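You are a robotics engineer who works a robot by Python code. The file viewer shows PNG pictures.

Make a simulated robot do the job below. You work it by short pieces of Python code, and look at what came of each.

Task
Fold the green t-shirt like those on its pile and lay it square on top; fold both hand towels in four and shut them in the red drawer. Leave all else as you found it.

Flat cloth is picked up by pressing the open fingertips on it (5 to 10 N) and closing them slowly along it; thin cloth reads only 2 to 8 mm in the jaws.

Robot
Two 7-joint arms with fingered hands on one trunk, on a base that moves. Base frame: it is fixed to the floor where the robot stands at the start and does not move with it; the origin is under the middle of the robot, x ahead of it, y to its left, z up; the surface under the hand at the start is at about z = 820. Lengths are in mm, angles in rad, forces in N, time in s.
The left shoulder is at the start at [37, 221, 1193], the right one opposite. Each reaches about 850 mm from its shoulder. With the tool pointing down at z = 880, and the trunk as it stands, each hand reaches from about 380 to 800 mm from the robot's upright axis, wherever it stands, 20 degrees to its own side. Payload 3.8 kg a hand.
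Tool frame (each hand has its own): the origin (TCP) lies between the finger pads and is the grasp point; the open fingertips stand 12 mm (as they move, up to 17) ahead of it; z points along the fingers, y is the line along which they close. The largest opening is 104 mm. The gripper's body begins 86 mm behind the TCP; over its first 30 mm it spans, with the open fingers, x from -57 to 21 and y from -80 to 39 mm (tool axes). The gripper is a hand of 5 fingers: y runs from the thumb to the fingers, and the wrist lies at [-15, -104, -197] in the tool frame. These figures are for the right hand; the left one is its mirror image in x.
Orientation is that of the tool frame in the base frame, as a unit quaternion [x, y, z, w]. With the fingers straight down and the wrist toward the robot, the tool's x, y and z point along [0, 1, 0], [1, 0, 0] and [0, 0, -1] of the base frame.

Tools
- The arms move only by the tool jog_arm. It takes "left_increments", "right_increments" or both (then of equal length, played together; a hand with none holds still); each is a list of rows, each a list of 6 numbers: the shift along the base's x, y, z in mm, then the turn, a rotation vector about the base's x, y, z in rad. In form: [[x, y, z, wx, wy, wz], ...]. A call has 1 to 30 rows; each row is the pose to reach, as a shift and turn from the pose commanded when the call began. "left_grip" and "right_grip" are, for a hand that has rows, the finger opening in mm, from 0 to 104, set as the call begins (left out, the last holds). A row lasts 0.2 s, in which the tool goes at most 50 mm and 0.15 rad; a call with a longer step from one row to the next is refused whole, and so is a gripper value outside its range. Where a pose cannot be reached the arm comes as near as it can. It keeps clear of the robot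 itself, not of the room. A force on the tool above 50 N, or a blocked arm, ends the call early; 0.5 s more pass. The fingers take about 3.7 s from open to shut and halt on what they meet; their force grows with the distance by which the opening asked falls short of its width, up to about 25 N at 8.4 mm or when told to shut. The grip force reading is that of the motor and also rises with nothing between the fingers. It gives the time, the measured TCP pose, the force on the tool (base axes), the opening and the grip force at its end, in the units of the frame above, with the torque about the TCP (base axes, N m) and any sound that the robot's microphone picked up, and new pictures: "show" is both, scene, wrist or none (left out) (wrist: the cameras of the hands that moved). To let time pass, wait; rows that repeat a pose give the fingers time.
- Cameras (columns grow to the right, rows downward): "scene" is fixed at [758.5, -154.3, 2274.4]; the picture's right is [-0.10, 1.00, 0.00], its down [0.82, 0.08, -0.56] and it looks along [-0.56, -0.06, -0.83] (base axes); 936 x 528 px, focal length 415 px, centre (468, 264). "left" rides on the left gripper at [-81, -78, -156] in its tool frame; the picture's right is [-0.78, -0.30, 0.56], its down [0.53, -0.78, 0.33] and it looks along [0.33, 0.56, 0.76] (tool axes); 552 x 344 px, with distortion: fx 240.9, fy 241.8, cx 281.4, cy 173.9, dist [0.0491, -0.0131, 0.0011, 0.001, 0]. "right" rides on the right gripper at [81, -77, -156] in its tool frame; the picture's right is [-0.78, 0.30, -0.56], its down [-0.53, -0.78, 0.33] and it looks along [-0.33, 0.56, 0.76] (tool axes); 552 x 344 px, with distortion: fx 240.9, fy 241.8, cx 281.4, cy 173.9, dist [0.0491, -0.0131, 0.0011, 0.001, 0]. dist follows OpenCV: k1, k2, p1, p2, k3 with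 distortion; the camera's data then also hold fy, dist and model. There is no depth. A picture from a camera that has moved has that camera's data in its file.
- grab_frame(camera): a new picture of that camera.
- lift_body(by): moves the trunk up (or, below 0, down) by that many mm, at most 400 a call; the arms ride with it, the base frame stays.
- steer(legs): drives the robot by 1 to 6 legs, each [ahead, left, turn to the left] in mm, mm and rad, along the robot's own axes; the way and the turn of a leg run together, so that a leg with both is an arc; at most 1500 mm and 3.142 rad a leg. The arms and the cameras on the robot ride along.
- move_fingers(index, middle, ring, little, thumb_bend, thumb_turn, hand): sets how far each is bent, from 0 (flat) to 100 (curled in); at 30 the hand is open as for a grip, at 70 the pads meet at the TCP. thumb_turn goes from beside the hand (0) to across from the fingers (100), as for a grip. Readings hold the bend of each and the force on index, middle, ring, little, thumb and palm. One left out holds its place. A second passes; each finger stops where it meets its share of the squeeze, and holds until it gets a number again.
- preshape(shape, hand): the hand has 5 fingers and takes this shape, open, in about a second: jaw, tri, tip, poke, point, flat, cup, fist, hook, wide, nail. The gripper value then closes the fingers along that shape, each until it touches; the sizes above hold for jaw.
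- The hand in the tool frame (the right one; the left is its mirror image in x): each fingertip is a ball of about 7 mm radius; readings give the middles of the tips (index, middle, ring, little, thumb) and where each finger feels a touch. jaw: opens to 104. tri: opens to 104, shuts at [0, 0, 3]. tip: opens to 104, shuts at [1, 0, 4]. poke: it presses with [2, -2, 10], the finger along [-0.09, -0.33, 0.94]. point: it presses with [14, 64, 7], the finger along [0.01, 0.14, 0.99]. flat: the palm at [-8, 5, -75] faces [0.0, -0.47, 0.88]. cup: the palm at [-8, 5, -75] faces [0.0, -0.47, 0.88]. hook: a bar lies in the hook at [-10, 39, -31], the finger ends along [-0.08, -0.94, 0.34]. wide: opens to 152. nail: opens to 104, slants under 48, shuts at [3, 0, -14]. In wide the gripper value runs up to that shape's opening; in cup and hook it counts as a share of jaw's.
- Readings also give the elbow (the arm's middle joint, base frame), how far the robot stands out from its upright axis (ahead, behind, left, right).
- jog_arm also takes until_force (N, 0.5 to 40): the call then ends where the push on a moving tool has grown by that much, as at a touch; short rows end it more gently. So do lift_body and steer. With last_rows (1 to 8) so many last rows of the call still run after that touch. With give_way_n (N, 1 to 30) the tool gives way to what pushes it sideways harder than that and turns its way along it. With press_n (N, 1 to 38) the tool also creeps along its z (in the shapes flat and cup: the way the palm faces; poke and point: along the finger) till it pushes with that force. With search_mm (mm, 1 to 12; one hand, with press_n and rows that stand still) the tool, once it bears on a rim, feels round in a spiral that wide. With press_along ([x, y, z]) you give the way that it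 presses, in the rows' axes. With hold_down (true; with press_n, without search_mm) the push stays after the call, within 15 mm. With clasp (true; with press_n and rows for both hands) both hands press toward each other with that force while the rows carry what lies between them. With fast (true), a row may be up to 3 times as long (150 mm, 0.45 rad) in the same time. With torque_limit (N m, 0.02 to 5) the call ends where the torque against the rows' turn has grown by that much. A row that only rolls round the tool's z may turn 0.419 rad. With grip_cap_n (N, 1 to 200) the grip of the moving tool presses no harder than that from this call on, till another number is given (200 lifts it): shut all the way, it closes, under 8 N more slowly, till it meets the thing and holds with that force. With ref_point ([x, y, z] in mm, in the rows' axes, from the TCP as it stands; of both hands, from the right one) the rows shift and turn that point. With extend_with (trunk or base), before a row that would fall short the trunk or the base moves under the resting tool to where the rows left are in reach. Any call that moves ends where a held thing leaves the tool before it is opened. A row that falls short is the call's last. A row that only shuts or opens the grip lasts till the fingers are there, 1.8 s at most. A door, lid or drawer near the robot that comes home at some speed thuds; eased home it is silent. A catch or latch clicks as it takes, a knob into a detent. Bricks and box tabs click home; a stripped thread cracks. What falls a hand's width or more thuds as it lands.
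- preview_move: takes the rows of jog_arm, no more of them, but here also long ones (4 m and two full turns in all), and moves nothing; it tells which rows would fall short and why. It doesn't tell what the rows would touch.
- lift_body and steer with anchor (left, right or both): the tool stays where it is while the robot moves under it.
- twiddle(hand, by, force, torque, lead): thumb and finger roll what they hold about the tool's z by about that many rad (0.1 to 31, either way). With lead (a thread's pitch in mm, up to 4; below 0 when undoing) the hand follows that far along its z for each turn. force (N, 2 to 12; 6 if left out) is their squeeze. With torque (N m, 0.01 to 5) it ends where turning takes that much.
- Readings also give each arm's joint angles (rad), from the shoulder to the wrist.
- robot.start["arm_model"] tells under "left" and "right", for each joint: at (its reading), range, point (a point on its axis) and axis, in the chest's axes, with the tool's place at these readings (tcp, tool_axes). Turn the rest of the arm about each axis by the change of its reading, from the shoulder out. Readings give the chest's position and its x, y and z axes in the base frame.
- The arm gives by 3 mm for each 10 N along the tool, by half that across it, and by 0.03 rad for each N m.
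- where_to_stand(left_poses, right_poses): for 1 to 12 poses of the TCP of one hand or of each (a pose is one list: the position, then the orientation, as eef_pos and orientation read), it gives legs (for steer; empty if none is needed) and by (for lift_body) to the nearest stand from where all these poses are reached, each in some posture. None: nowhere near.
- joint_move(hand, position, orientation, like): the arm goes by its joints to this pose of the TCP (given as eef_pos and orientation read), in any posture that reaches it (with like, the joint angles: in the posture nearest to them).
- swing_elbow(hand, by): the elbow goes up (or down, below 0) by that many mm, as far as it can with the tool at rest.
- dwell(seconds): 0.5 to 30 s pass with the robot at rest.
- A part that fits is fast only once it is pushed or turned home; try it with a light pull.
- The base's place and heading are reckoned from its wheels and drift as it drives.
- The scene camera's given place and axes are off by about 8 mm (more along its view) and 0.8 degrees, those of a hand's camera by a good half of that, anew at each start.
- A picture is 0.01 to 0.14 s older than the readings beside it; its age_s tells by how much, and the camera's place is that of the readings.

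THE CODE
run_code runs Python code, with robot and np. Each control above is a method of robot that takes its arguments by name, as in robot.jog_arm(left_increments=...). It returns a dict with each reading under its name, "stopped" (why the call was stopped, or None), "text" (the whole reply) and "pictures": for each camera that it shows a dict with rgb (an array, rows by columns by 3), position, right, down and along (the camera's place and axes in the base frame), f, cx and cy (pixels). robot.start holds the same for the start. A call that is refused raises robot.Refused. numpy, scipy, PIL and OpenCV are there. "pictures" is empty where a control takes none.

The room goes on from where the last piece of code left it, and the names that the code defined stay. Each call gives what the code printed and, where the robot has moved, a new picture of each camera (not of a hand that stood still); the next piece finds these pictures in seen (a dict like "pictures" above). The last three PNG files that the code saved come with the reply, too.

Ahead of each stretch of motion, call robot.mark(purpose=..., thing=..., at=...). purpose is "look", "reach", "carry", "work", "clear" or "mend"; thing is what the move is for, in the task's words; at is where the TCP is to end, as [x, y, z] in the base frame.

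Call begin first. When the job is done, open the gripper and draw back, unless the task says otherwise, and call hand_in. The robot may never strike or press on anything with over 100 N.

Request:
begin()

```text
The code runs in /workdir/runs/start0.
t: 0.0
left_eef_pos: [368.3, 316.1, 1002.7]
left_orientation: [0.707, 0.707, -0.004, 0.0]
left_ft_force: [0.0, 0.0, 0.0]
left_moment: [0.0, 0.0, 0.0]
left_width: 103.6
left_finger_force: 0.1
left_shape: jaw
left_bend: [30.0, 30.0, 30.0, 30.0, 30.0, 97.0]
left_finger forces: [0.0, 0.0, 0.1, 0.0, 0.1, 0.1]
left_fingertips: [[-5.5, 58.3, 3.4], [11.8, 59.1, 3.8], [28.2, 60.6, 0.0], [42.8, 57.0, -19.0], [-0.4, -59.5, 1.8]]
left_joint angles: [0.024, 0.632, 0.429, 2.503, 0.78, -1.82, 0.29]
left_elbow: [48.1, 403.0, 963.0]
right_eef_pos: [593.2, -72.2, 998.9]
right_orientation: [0.71, 0.705, -0.001, -0.001]
right_ft_force: [0.0, 0.0, 0.0]
right_moment: [0.0, 0.0, 0.0]
right_width: 103.6
right_finger_force: 0.0
right_shape: jaw
right_bend: [30.0, 30.0, 30.0, 30.0, 30.0, 97.0]
right_finger forces: [0.0, 0.1, 0.0, 0.0, 0.1, 0.0]
right_fingertips: [[5.6, 57.8, 3.7], [-10.5, 58.7, 3.9], [-27.5, 58.7, 0.1], [-42.8, 57.0, -19.6], [-0.8, -59.5, 1.9]]
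right_joint angles: [1.285, 0.489, -1.073, 1.62, 0.705, -1.506, 0.932]
right_elbow: [292.9, -335.1, 1105.9]
trunk travel left (down, up): [-268.0, 189.0]
robot x, y, heading: [-3.1, -1.0, 0.001]
stands out: [670.0, 320.0, 480.0, 410.0]
chest position: [-2.5, 0.2, 1196.3]
chest axes: [[0.9955, 0.0, -0.0948], [0.0, 1.0, -0.0001], [0.0948, 0.0001, 0.9955]]
at 0 s; pictures: scene, right, left
```

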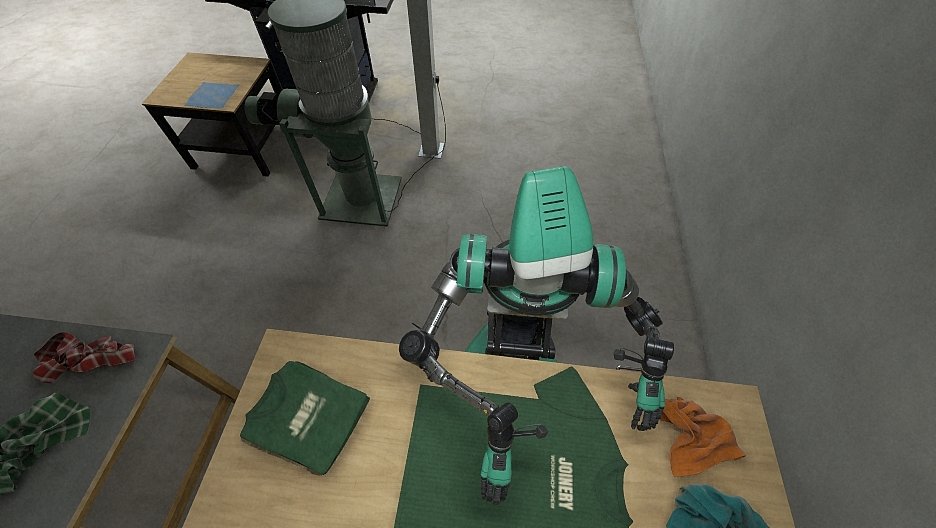

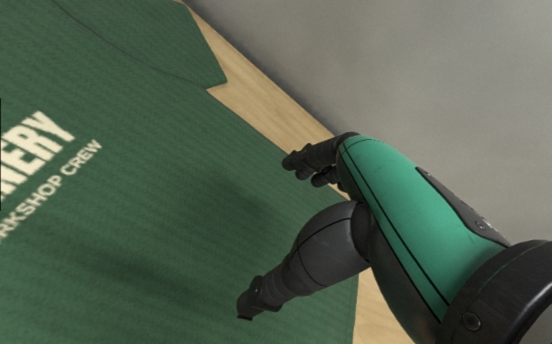

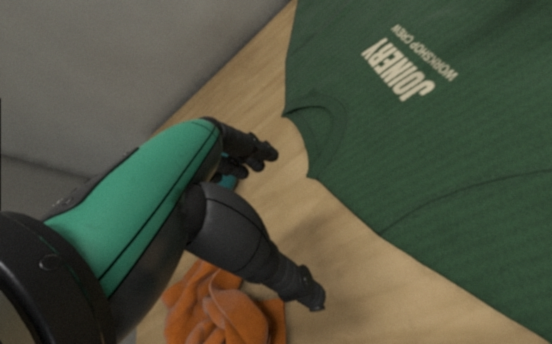

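```python
from PIL import Image
import cv2, json
print(robot.start.keys())
S=robot.start['pictures']
for k,v in S.items():
    print(k,{a:(b if a!='rgb' else b.shape) for a,b in v.items()})
def up(img,box=None,s=3,name='a.png'):
    im=Image.fromarray(img)
    if box: im=im.crop(box)
    im=im.resize((int(im.width*s),int(im.height*s)),Image.LANCZOS); im.save(name)
up(S['scene']['rgb'],None,2,'s0.png')
up(S['scene']['rgb'],(200,320,460,528),5,'s1.png')
up(S['scene']['rgb'],(380,320,820,528),4,'s2.png')
print(json.dumps(robot.start['arm_model'],default=str)[:3000])
```

```text
dict_keys(['stopped', 'text', 't', 'left_eef_pos', 'left_orientation', 'left_ft_force', 'left_moment', 'left_width', 'left_finger_force', 'left_shape', 'left_bend', 'left_finger forces', 'left_fingertips', 'left_joint angles', 'left_elbow', 'right_eef_pos', 'right_orientation', 'right_ft_force', 'right_moment', 'right_width', 'right_finger_force', 'right_shape', 'right_bend', 'right_finger forces', 'right_fingertips', 'right_joint angles', 'right_elbow', 'trunk travel left (down, up)', 'robot x, y, heading', 'stands out', 'chest position', 'chest axes', 'pictures', 'arm_model'])
scene {'position': array([ 758.5, -154.3, 2274.4]), 'right': array([-0.0985,  0.9951,  0.    ]), 'down': array([ 0.8248,  0.0816, -0.5595]), 'along': array([-0.5567, -0.0551, -0.8289]), 'f': 414.6, 'cx': 468.0, 'cy': 264.0, 'age_s': 0.034, 'rgb': (528, 936, 3)}
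right {'position': array([ 517.4,   10.1, 1154.9]), 'right': array([ 0.29  , -0.7789,  0.5562]), 'down': array([-0.7818, -0.528 , -0.3317]), 'along': array([ 0.552 , -0.3387, -0.762 ]), 'f': 240.9, 'cx': 281.4, 'cy': 173.9, 'fy': 241.8, 'dist': array([ 0.0491, -0.0131,  0.0011,  0.001 ,  0.    ]), 'model': 'radial', 'age_s': 0.035, 'rgb': (344, 552, 3)}
left {'position': array([ 292. ,  235.5, 1159.2]), 'right': array([-0.2998, -0.7787, -0.5512]), 'down': array([-0.777 ,  0.5345, -0.3326]), 'along': array([ 0.5535,  0.3286, -0.7652]), 'f': 240.9, 'cx': 281.4, 'cy': 173.9, 'fy': 241.8, 'dist': array([ 0.0491, -0.0131,  0.0011,  0.001 ,  0.    ]), 'model': 'radial', 'age_s': 0.054, 'rgb': (344, 552, 3)}
{"left": {"at": [0.02356, 0.63111, 0.43005, 2.50333, 0.78051, -1.81951, 0.29025], "range": [[-1.15192, 2.96706], [-0.40143, 2.56563], [-2.56563, 2.56563], [0.03491, 2.51327], [-2.86234, 2.86234], [-2.00713, 2.00713], [-3.00197, 3.00197]], "point": [[39.7, 152.0, 0.2], [39.7, 221.0, 0.3], [41.4, 272.7, -70.5], [72.1, 403.3, -227.5], [148.7, 393.0, -150.6], [265.2, 332.0, 29.5], [302.1, 331.8, -11.3]], "axis": [[0.0, -1.0, -0.0001], [0.9997, 0.0, 0.0238], [-0.0192, -0.5901, 0.8071], [0.4296, -0.7338, -0.5263], [-0.5225, 0.2734, -0.8076], [-0.2131, -0.959, -0.1868], [-0.6715, 0.0049, 0.741]], "slides": [false, false, false, false, false, false, false], "tcp": [387.0, 315.9, -157.4], "tool_axes": [[0.001, 1.0, -0.0057], [0.9959, -0.0005, 0.0904], [0.0904, -0.0058, -0.9959]]}, "right": {"at": [1.28526, 0.48904, -1.07355, 1.61949, 0.70476, -1.50622, 0.93288], "range": [[-1.15192, 2.96706], [-0.40143, 2.56563], [-2.56563, 2.56563], [0.03491, 2.51327], [-2.86234, 2.86234], [-2.00713, 2.00713], [-3.00197, 3.00197]], "point": [[39.7, -152.1, 0.2], [39.7, -221.2, 0.2], [113.9, -262.3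, -21.5], [302.8, -335.4, -62.2], [379.9, -264.4, -32.0], [488.8, -86.5, 46.8], [525.9, -86.7, 6.1]], "axis": [[0.0, -1.0, -0.0001], [-0.2814, 0.0001, -0.9596], [0.8471, -0.4698, -0.2484], [0.0323, -0.4211, 0.9064], [0.4886, 0.7978, 0.3532], [0.5895, -0.6003, 0.5406], [0.6735, -0.0042, -0.7392]], "slides": [false, false, false, false, false, false, false], "tcp": [611.3, -72.2, -139.9], "tool_axes": [[0.0072, 1.0, 0.0008], [0.9956, -0.0072, 0.0931], [0.0931, 0.0002, -0.9957]]}}
at 0 s; pictures: s0.png, s1.png, s2.png
```

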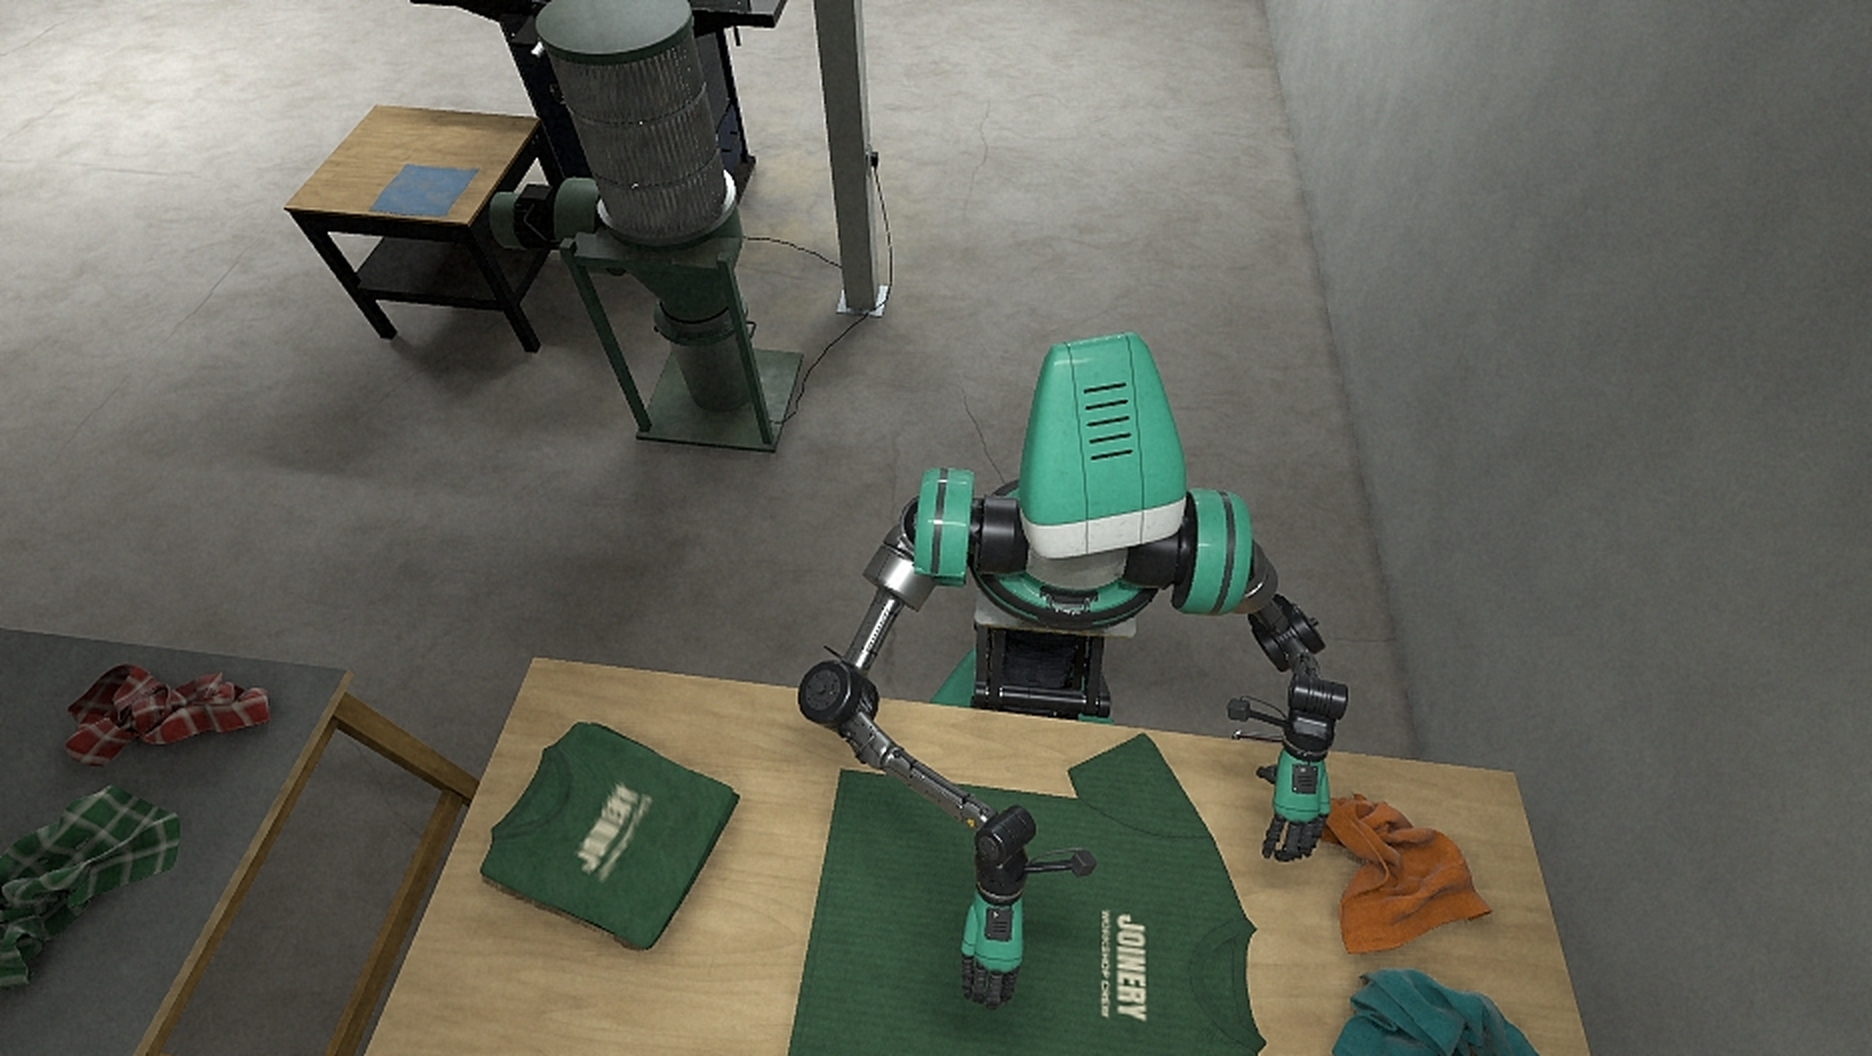

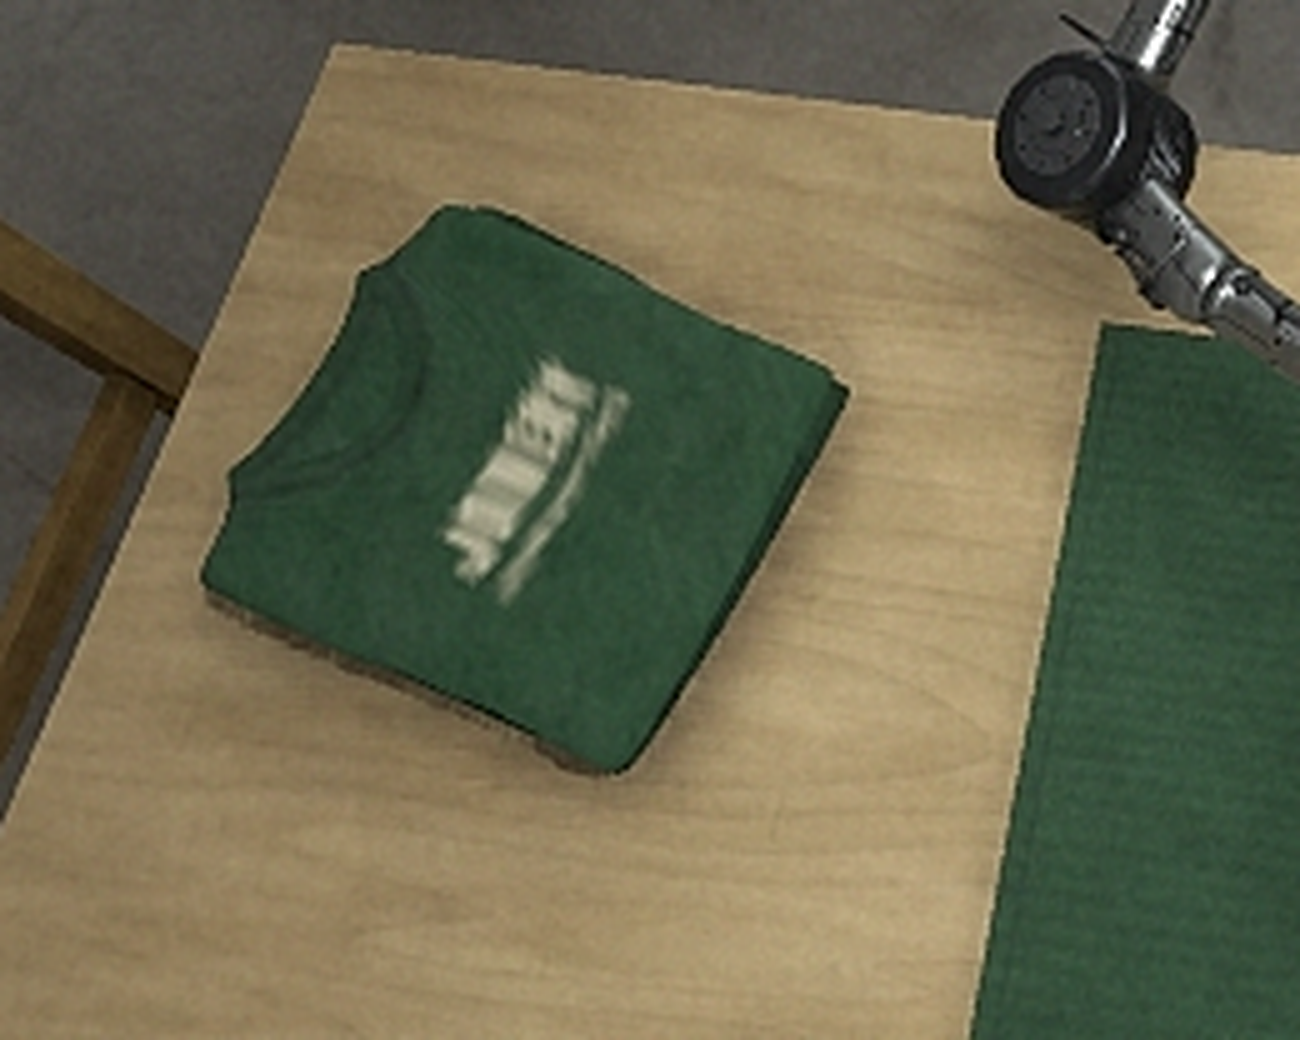

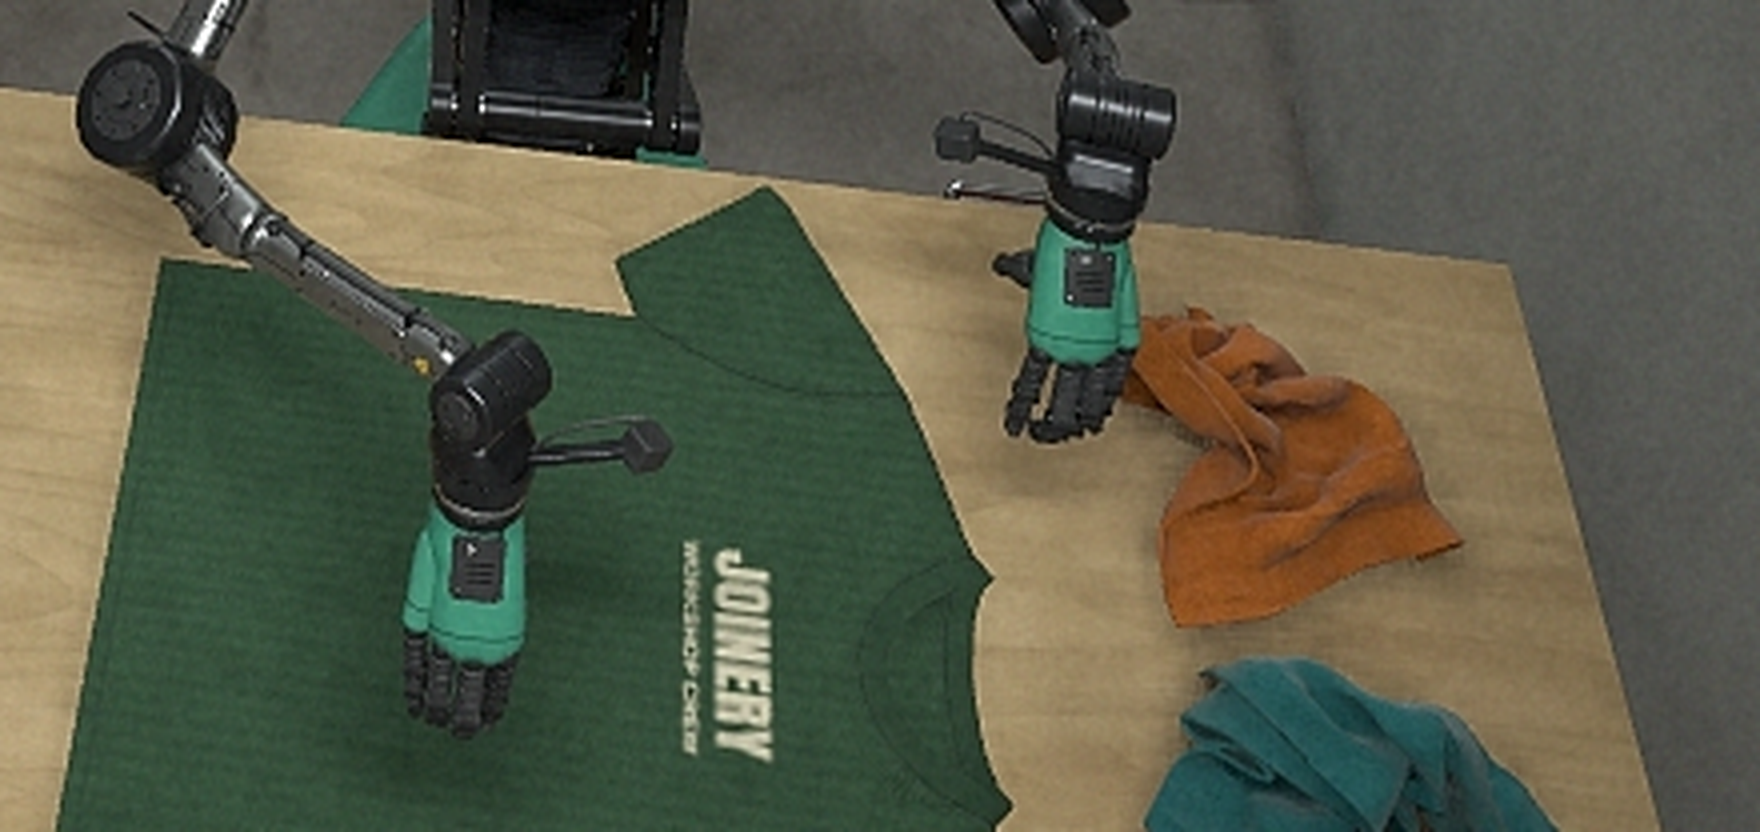

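```python
from scipy.spatial.transform import Rotation as R
def proj(c,P):
    P=np.asarray(P,float); d=P-np.array(c['position'])
    x=d@np.array(c['right']); y=d@np.array(c['down']); z=d@np.array(c['along'])
    z=np.where(z<1,np.nan,z)
    x=x/z; y=y/z
    if 'dist' in c:
        k1,k2,p1,p2,k3=c['dist']; r2=x*x+y*y
        r2=np.where(r2>3.2,np.nan,r2)
        f=1+k1*r2+k2*r2*r2+k3*r2**3
        x,y=x*f+2*p1*x*y+p2*(r2+2*x*x), y*f+p1*(r2+2*y*y)+2*p2*x*y
    return np.stack([c['f']*x+c['cx'],c.get('fy',c['f'])*y+c['cy']],-1)
def ray(c,u,v):
    if 'dist' in c:
        K=np.array([[c['f'],0,c['cx']],[0,c['fy'],c['cy']],[0,0,1]])
        x,y=cv2.undistortPoints(np.array([[[u,v]]],float),K,np.array(c['dist']))[0,0]
    else: x,y=(u-c['cx'])/c['f'],(v-c['cy'])/c['f']
    d=np.array(c['along'])+x*np.array(c['right'])+y*np.array(c['down'])
    return d/np.linalg.norm(d)
def hit(c,u,v,z=820):
    d=ray(c,u,v); p=np.array(c['position']); return p+d*(z-p[2])/d[2]
def ortho(c,xr,yr,z=820,s=1.0,name=None,grid=100):
    # picture: right=+y, down=+x (as the scene camera)
    xs=np.arange(xr[0],xr[1],1/s); ys=np.arange(yr[0],yr[1],1/s)
    Y,X=np.meshgrid(ys,xs)
    uv=proj(c,np.stack([X,Y,np.full_like(X,z)],-1)); uv=np.nan_to_num(uv,nan=-100).astype(np.float32)
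    im=cv2.remap(c['rgb'],uv[...,0]-0.5*(('dist' not in c)),uv[...,1]-0.5*(('dist' not in c)),cv2.INTER_CUBIC)
    im=np.ascontiguousarray(im)
    if grid:
        ov=im.copy()
        for x in range(int(np.ceil(xr[0]/grid))*grid,int(xr[1]),grid):
            r=int((x-xr[0])*s); cv2.line(ov,(0,r),(im.shape[1],r),(255,255,255),1); cv2.putText(im,str(x),(2,r-2),0,0.45,(255,255,0),1);cv2.putText(ov,str(x),(2,r-2),0,0.45,(255,255,0),1)
        for y in range(int(np.ceil(yr[0]/grid))*grid,int(yr[1]),grid):
            r=int((y-yr[0])*s); cv2.line(ov,(r,0),(r,im.shape[0]),(255,255,255),1); cv2.putText(im,str(y),(r+2,12),0,0.45,(255,255,0),1);cv2.putText(ov,str(y),(r+2,12),0,0.45,(255,255,0),1)
        im=cv2.addWeighted(im,0.7,ov,0.3,0)
    if name: Image.fromarray(im).save(name)
    return im
ortho(S['scene'],(150,1100),(-1100,800),name='o0.png')
ortho(S['right'],(150,1300),(-900,700),name='o1.png')
ortho(S['left'],(150,1300),(-600,1000),name='o2.png')
```

```text
at 0 s; pictures: o0.png, o1.png, o2.png
```

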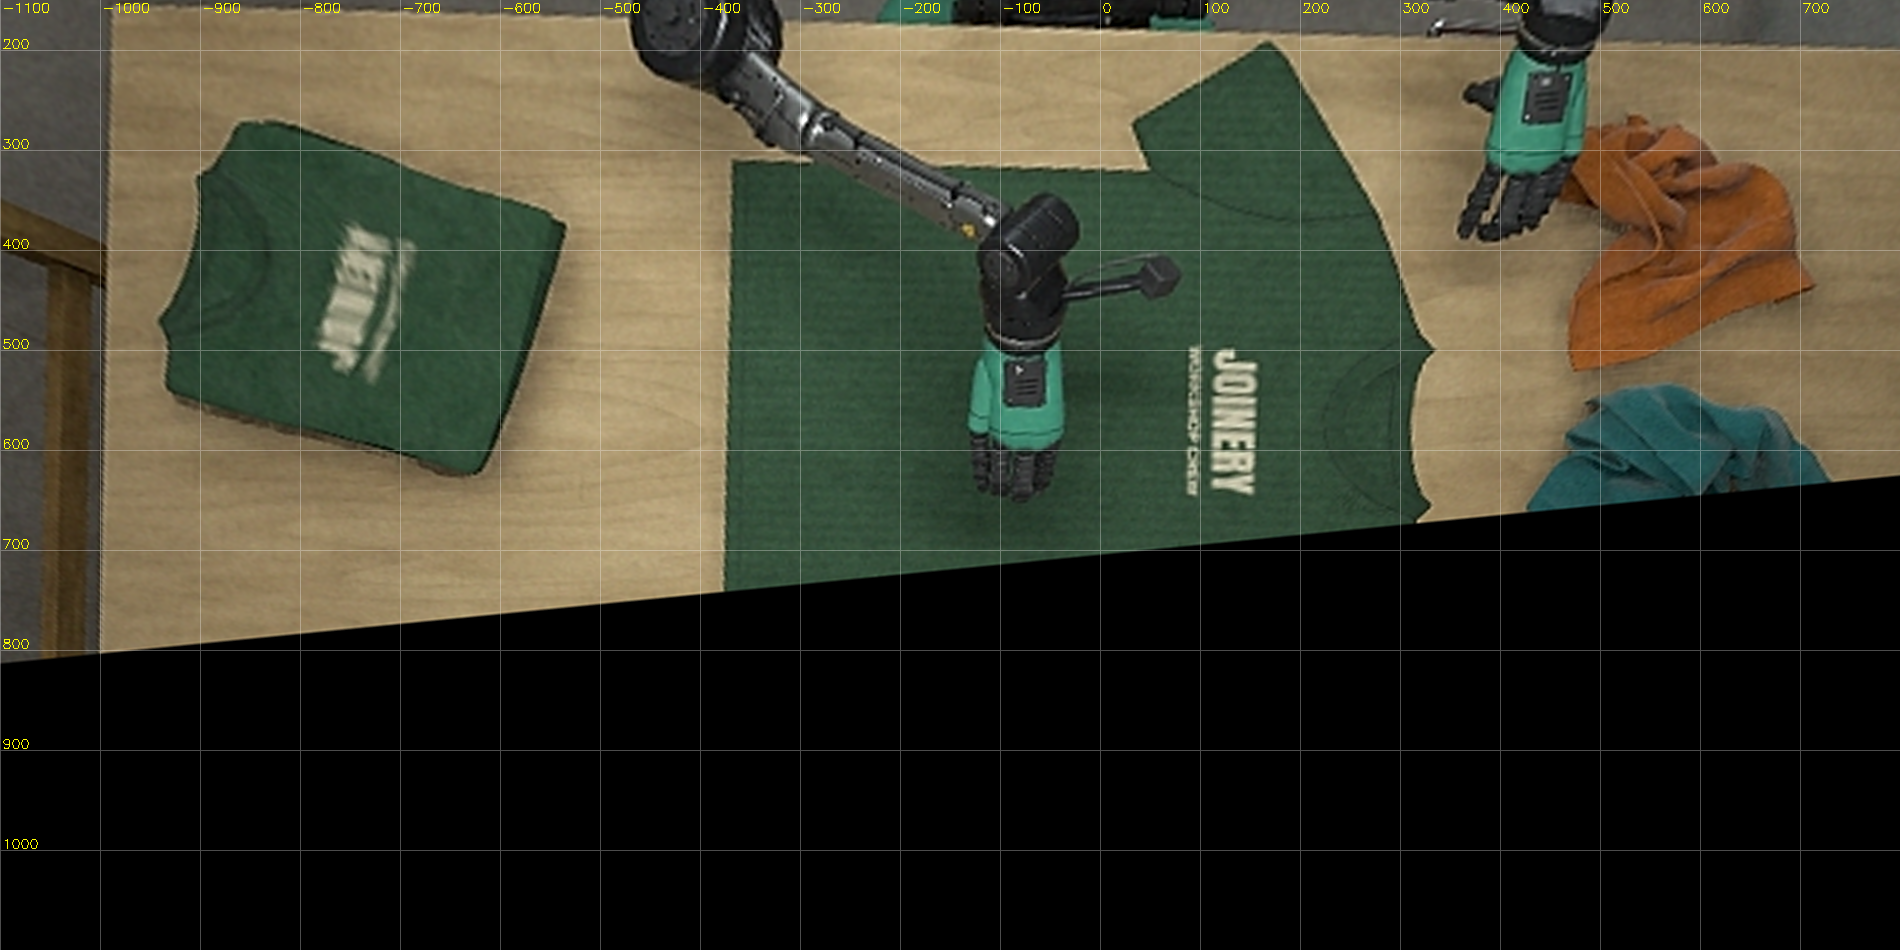

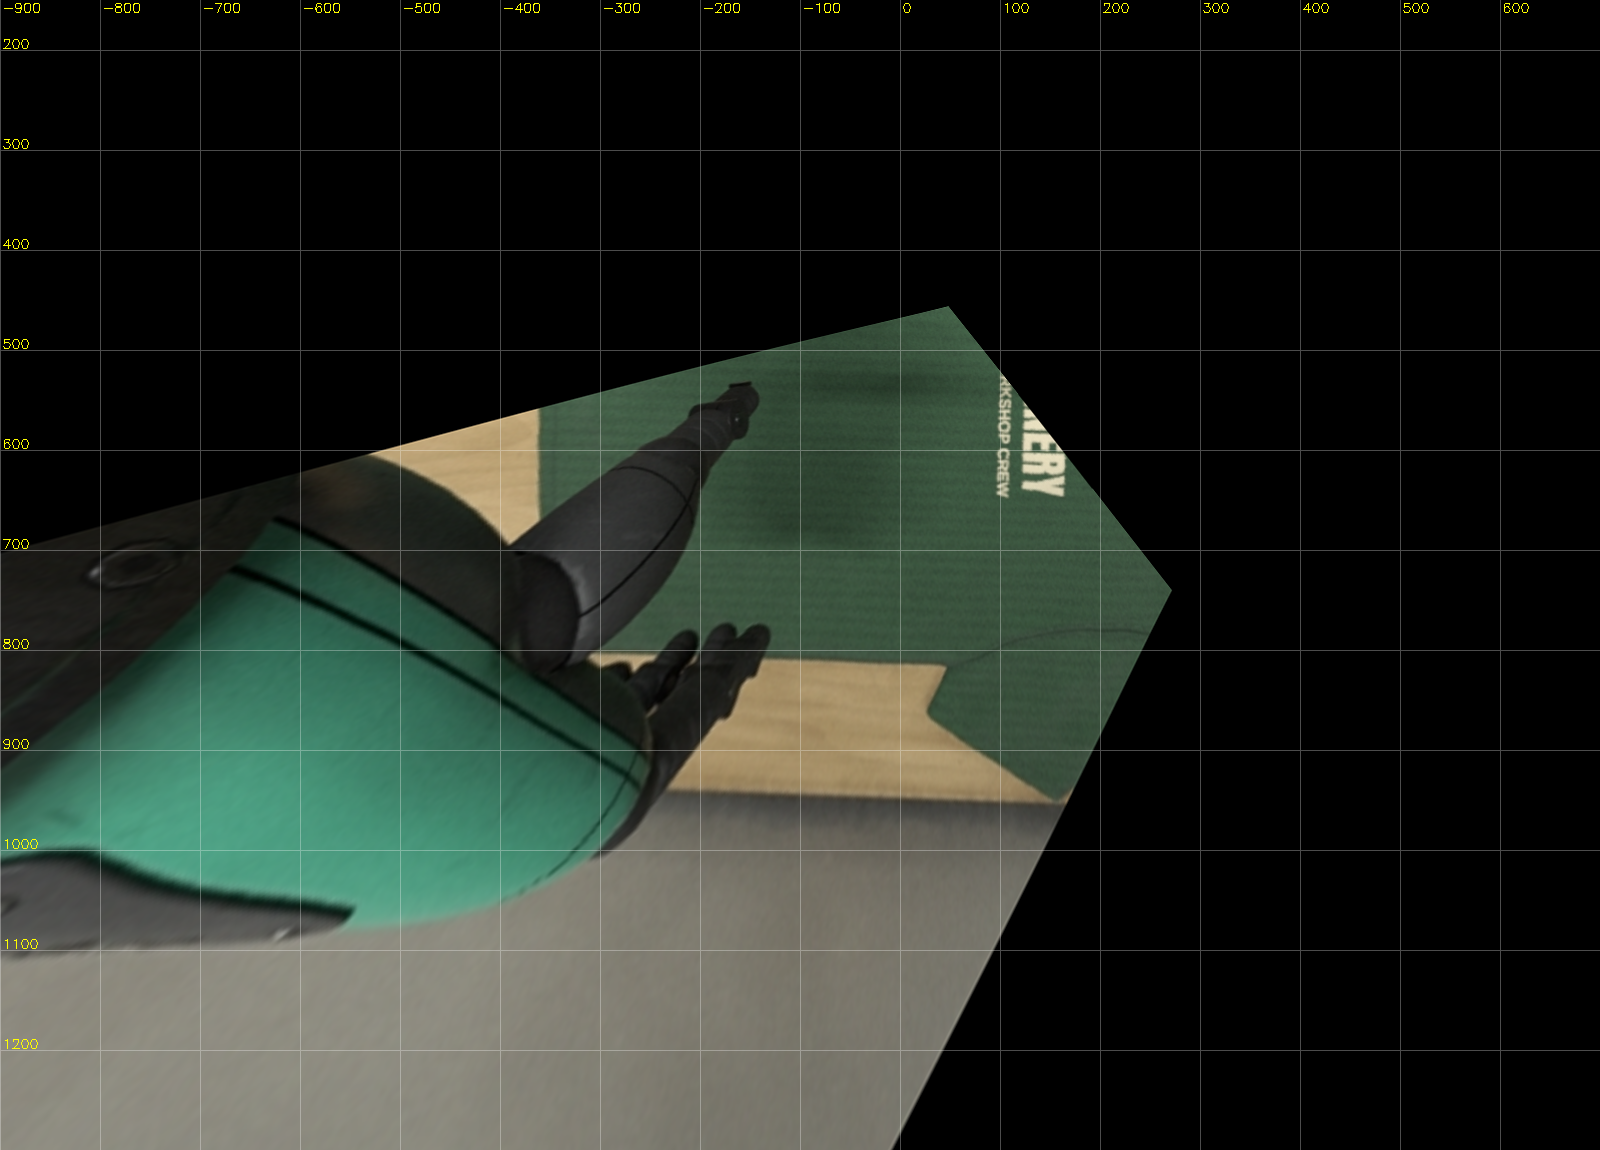

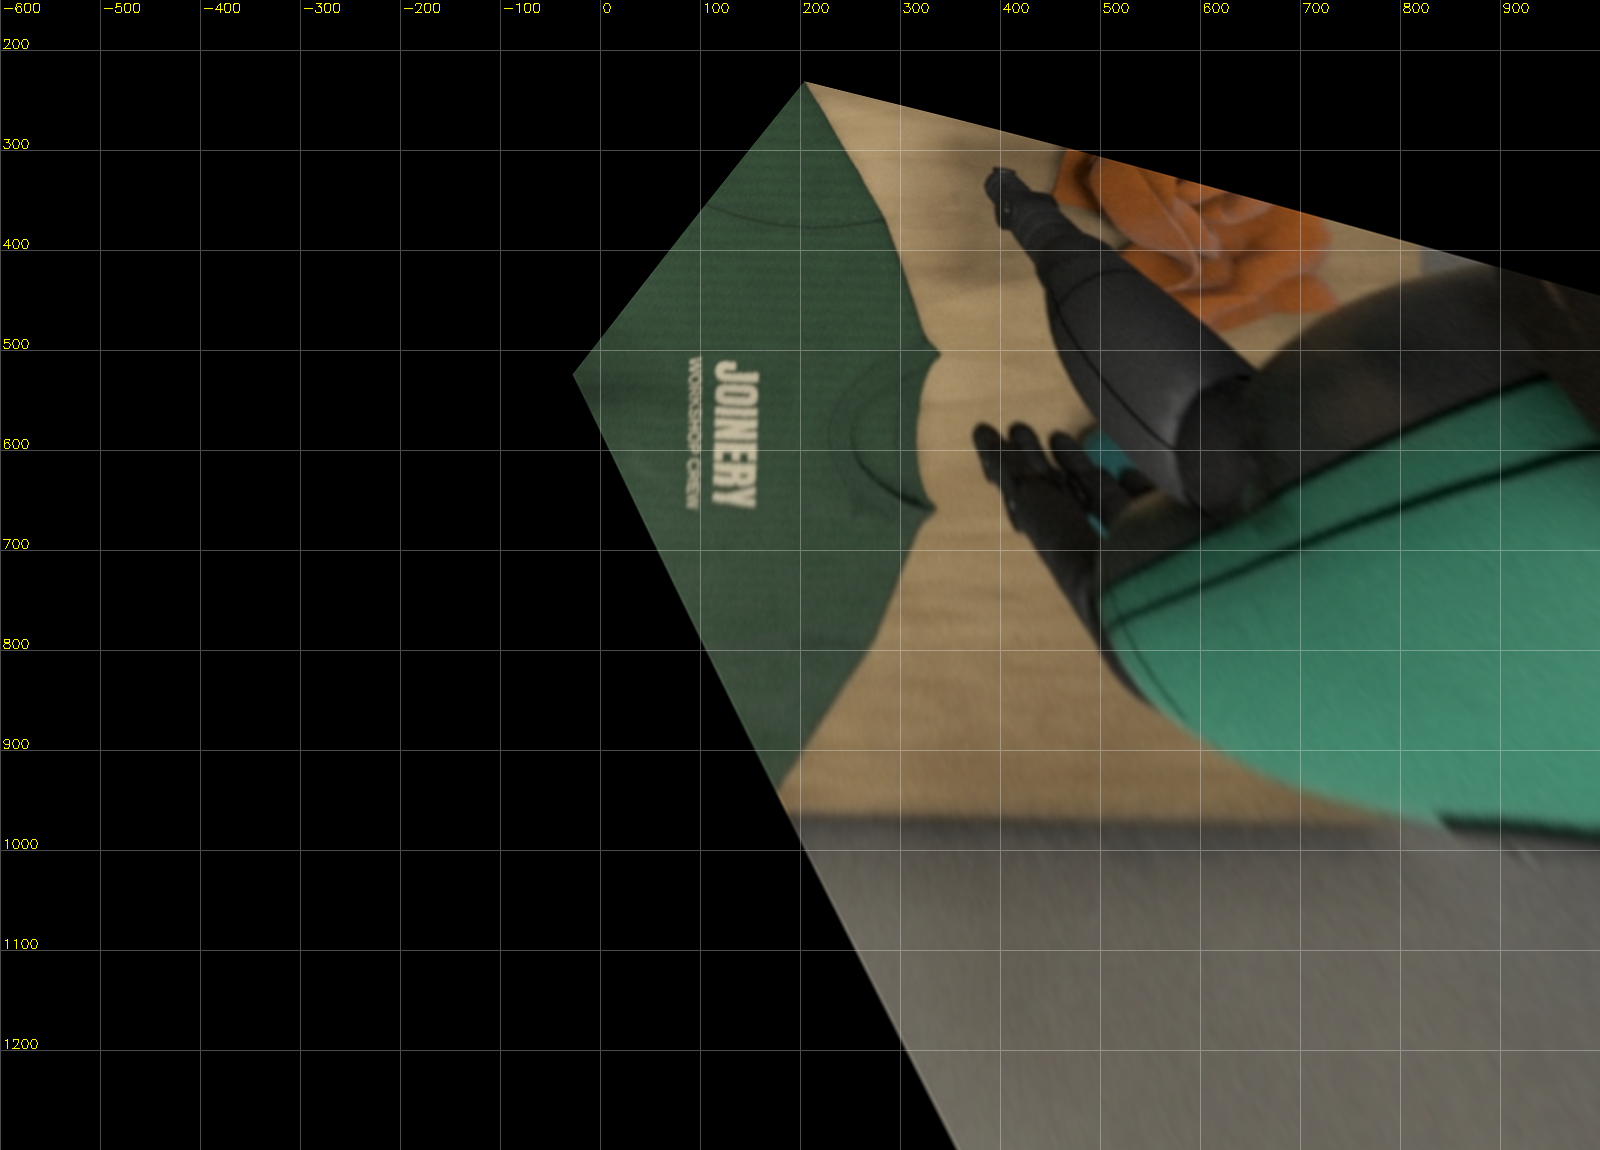

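```python
from scipy.spatial.transform import Slerp
from scipy.interpolate import PchipInterpolator
last=robot.start
R0=R.from_matrix(np.array([[0,1,0],[1,0,0],[0,0,-1]]).T)
def ori(yaw=0,pitch=0,roll=0):
    # degrees. pitch>0: fingers lean toward tool +y (away from the wrist); yaw about base z; roll about the closing line
    return R.from_euler('z',yaw,degrees=True)*R.from_euler('y',-pitch,degrees=True)*R.from_euler('x',roll,degrees=True)*R0
def pose(h,r=None):
    r=r or last
    return np.array(r[h+'_eef_pos'],float),R.from_quat(r[h+'_orientation'])
def P7(p,r): return [float(a) for a in p]+[float(a) for a in r.as_quat()]
def inc(h,wps):
    p0,r0=pose(h)
    return [[float(a) for a in np.r_[np.array(p)-p0,(r*r0.inv()).as_rotvec()]] for p,r in wps]
print(ori(0,30).as_matrix().round(2))
L=[((708,275,900),ori(0,0)),((708,275,830),ori(0,0)),((700,275,1100),ori(0,30)),((800,275,1330),ori(0,60)),((560,275,1090),ori(0,35)),((330,275,850),ori(0,20))]
Rr=[((688,-340,900),ori(0,0)),((688,-340,830),ori(0,0)),((680,-340,1100),ori(0,30)),((780,-340,1330),ori(0,60)),((540,-340,1090),ori(0,35)),((310,-340,850),ori(0,20))]
r=robot.preview_move(left_increments=inc('left',L),right_increments=inc('right',Rr)); print(r['text'] if 'text' in r else r)
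print(robot.where_to_stand(left_poses=[P7(*a) for a in L],right_poses=[P7(*a) for a in Rr]))
for uv in [(700,370),(660,150),(640,30),(172,336),(0,314)]:
    print(uv,hit(S['scene'],*uv,z=0).round(),hit(S['scene'],*uv,z=820).round())
up(S['left']['rgb'],(240,60,400,220),6,'a.png')
up(S['scene']['rgb'],(420,270,620,400),7,'b.png')
```

```text
[[ 0.    0.87  0.5 ]
 [ 1.    0.    0.  ]
 [ 0.    0.5  -0.87]]
left hand would fall short: row 6 (row 6: joint 4 at its end (1 is at the shoulder); short by 155.0 mm and 0.122 rad; the last pose is in reach with the trunk moved by 50.0 mm; with extend_with the robot looks for a place from which the rows are in reach)
left fingertips at the last pose, as now bent (base frame): [[385.0, 269.0, 867.0], [387.0, 286.0, 867.0], [386.0, 303.0, 871.0], [377.0, 318.0, 888.0], [275.0, 275.0, 828.0]]
right fingertips at the last pose, as now bent (base frame): [[365.0, -334.0, 867.0], [367.0, -351.0, 867.0], [365.0, -368.0, 870.0], [357.0, -383.0, 888.0], [255.0, -340.0, 828.0]]
{'stopped': None, 'text': 'legs: None\nby: None', 'legs': None, 'by': None, 'pictures': {}}
(700, 370) [-180. 1069.    0.] [159. 628. 820.]
(660, 150) [-2035.  1137.     0.] [-1028.   671.   820.]
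(640, 30) [-3954.  1227.     0.] [-2255.   729.   820.]
(172, 336) [  -84. -2000.     0.] [  220. -1334.   820.]
(0, 314) [ -120. -3119.     0.] [  197. -2050.   820.]
at 0 s; pictures: scene, a.png, b.png
```

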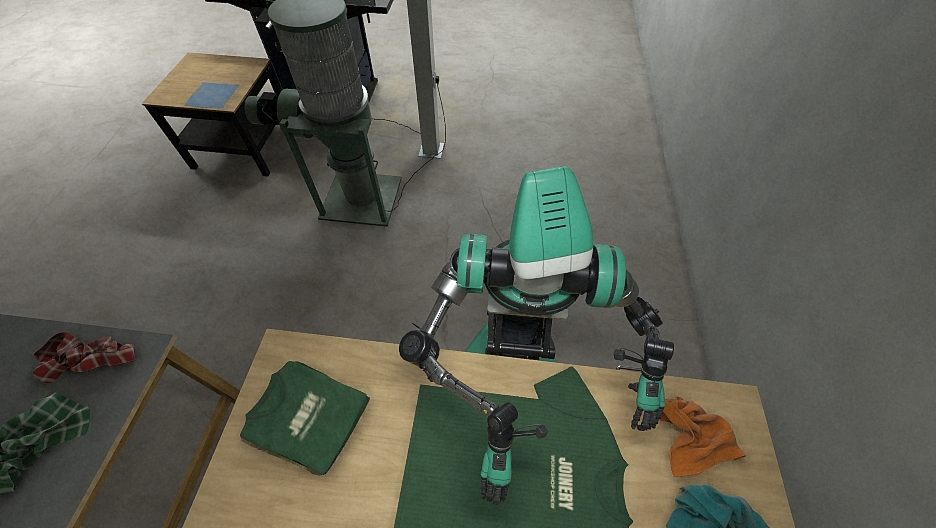

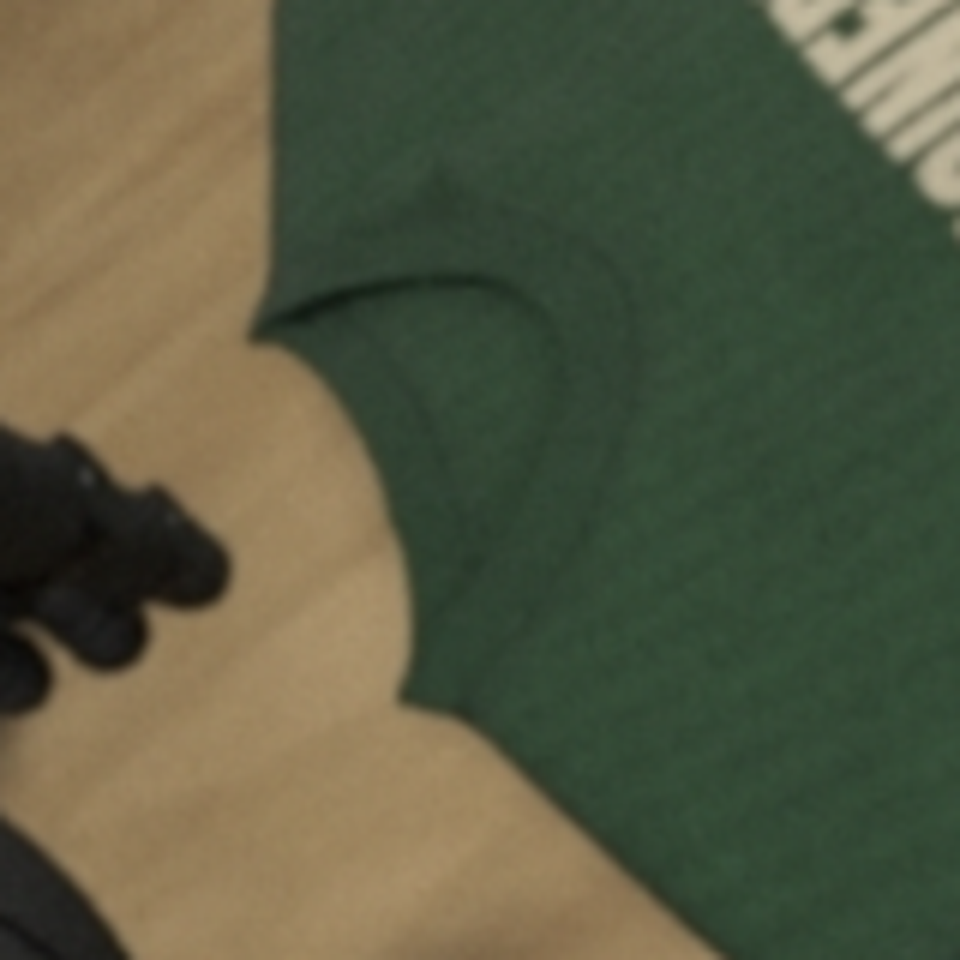

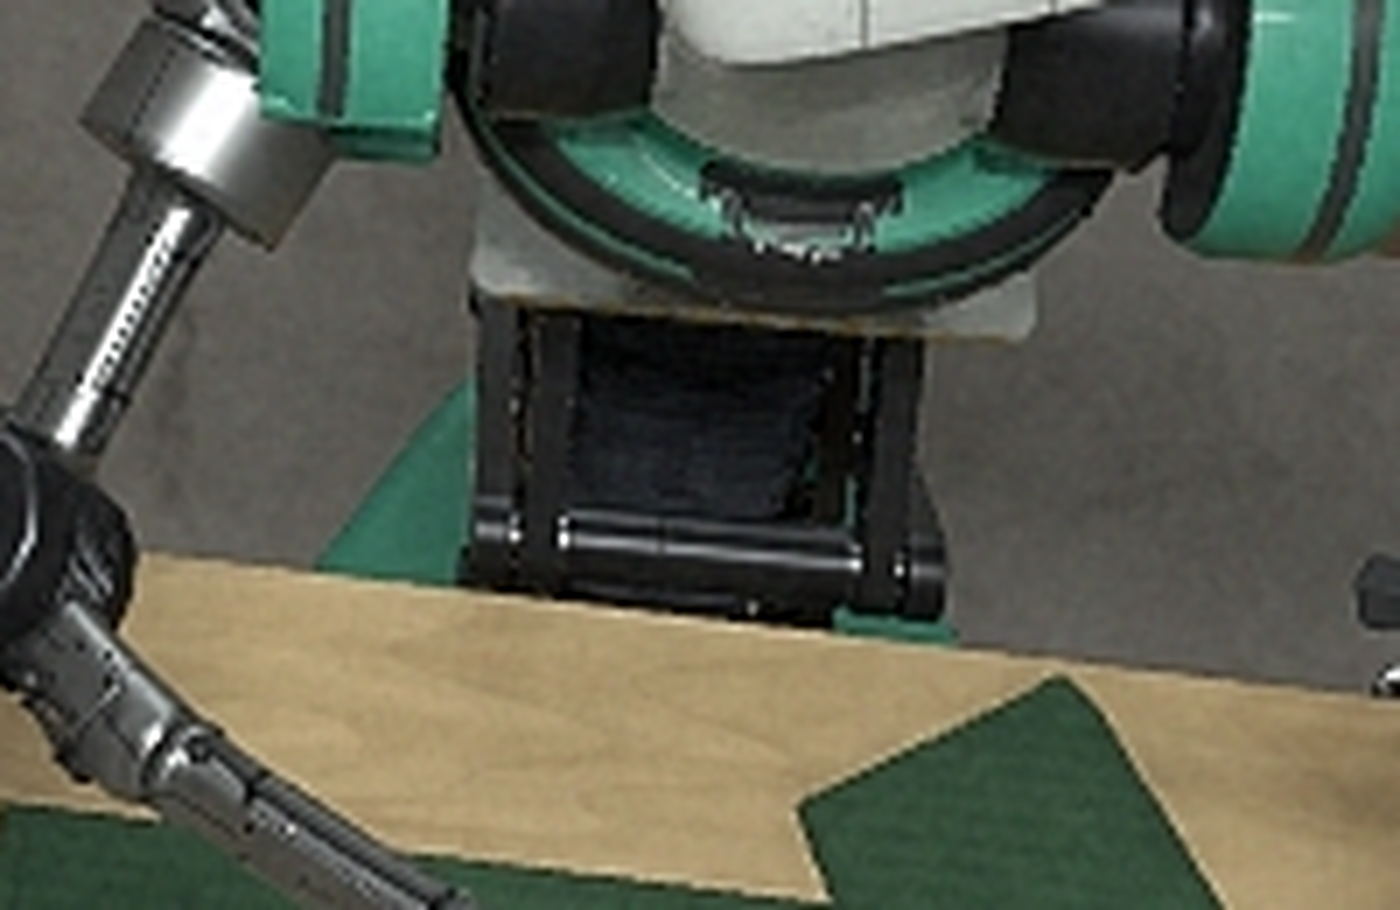

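```python
from scipy.spatial.transform import RotationSpline
def rows_for(paths,v=42,w=0.125,ease=True,nmin=2,linear=False):
    # paths: {hand:[(pos,rot),...]} with equally many waypoints; smooth, common timing
    Ps={};Rs={}
    for h,wp in paths.items():
        p0,r0=pose(h); Ps[h]=np.array([p0]+[np.array(p,float) for p,_ in wp]); Rs[h]=R.concatenate([r0]+[r for _,r in wp])
    n=len(next(iter(Ps.values())))
    seg=np.array([max(max(np.linalg.norm(Ps[h][i+1]-Ps[h][i])/v,(Rs[h][i+1]*Rs[h][i].inv()).magnitude()/w) for h in Ps) for i in range(n-1)])+1e-3
    t=np.r_[0,np.cumsum(seg)]; tt=np.linspace(0,t[-1],600)
    from scipy.interpolate import interp1d
    fp={h:(interp1d(t,Ps[h],axis=0) if (linear or n==2) else PchipInterpolator(t,Ps[h])) for h in Ps}
    fr={h:Slerp(t,Rs[h]) for h in Ps}
    ds=np.zeros(599)
    for h in Ps:
        p=fp[h](tt); q=fr[h](tt)
        ds=np.maximum(ds,np.maximum(np.linalg.norm(np.diff(p,axis=0),axis=1)/v,(q[1:]*q[:-1].inv()).magnitude()/w))
    s=np.r_[0,np.cumsum(ds+1e-9)]
    N=max(nmin,int(np.ceil(s[-1]+(1.4 if ease else 0))))
    wts=np.ones(N)
    if ease and N>=4: wts[0]=wts[-1]=0.45; wts[1]=wts[-2]=0.85
    u=np.cumsum(wts)/wts.sum()*s[-1]
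    tq=np.clip(np.interp(u,s,tt),0,t[-1])
    return {h:inc(h,list(zip(fp[h](tq),fr[h](tq)))) for h in Ps}
def brief(r):
    out=[f"t={r.get('t')} stopped={r.get('stopped')} base={r.get('robot x, y, heading')} chest={r.get('chest position')}"]
    for h in('left','right'):
        if h+'_eef_pos' in r:
            out.append(f" {h}: p={r[h+'_eef_pos']} q={r[h+'_orientation']} F={r[h+'_ft_force']} w={r[h+'_width']} gf={r[h+'_finger_force']} ff={r.get(h+'_finger forces')} j={r.get(h+'_joint angles')} el={r.get(h+'_elbow')}")
    known=('left_','right_','t:','trunk travel','robot x','stands out','chest ')
    out+= [' >> '+l for l in r['text'].split('\n') if l.strip() and not l.startswith(known)]
    print('\n'.join(out))
def upd(r):
    global last
    d=dict(last); d.update(r); last=d; return r
def jog(rows,quiet=False,**kw):
    a={h+'_increments':v for h,v in rows.items()}; a.update(kw)
    r=upd(robot.jog_arm(**a))
    if not quiet or r['stopped']: brief(r)
    return r
def pv(rows):
    r=robot.preview_move(**{h+'_increments':v for h,v in rows.items()})
    t='\n'.join(l for l in r['text'].split('\n') if 'fingertips' not in l); print(len(next(iter(rows.values()))),'rows:',t); return r
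def go(paths,v=42,w=0.125,ease=True,linear=False,check=True,**kw):
    rows=rows_for(paths,v,w,ease,linear=linear)
    if check:
        r=robot.preview_move(**{h+'_increments':x for h,x in rows.items()})
        if 'fall short' in r['text'] and 'would fall short' in r['text']:
            print('NOT RUN',r['text']); raise RuntimeError('short')
    return jog(rows,**kw)
def mark(p,thing,at): robot.mark(purpose=p,thing=thing,at=[float(a) for a in at])
paths={'left':[((660,280,930),ori(-1.5)),((706,275,872),ori(-1.5))],'right':[((672,-300,930),ori(-1.5)),((688,-340,872),ori(-1.5))]}
rows=rows_for(paths); pv(rows)
mark('reach','green t-shirt',(706,275,872))
r=go(paths,left_grip=70,right_grip=70,show='both')
```

```text
11 rows: every row is in reach
t=2.9 stopped=None base=[-3.1, -1.0, 0.001] chest=[-2.8, 0.1, 1196.9]
 left: p=[705.4, 274.9, 872.1] q=[0.716, 0.698, 0.0, 0.001] F=[-0.2, 0.0, 0.3] w=71.0 gf=0.0 ff=[0.0, 0.1, 0.0, 0.1, 0.0, 0.0] j=[1.0, 0.347, -0.414, 0.922, 0.49, -1.082, 0.082] el=[273.0, 308.9, 1043.0]
 right: p=[687.8, -340.1, 871.6] q=[0.716, 0.698, 0.001, 0.002] F=[0.0, 0.2, 0.2] w=70.7 gf=0.1 ff=[0.0, 0.0, 0.1, 0.0, 0.1, 0.1] j=[1.136, 0.677, -0.946, 0.983, 0.932, -0.927, 0.257] el=[255.0, -385.0, 1085.9]
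 >> left joints allow a turn about the tool's z of: [0.524, -1.047]
 >> right joints allow a turn about the tool's z of: [1.222, -0.698]
at 3 s; pictures: scene, right, left
```

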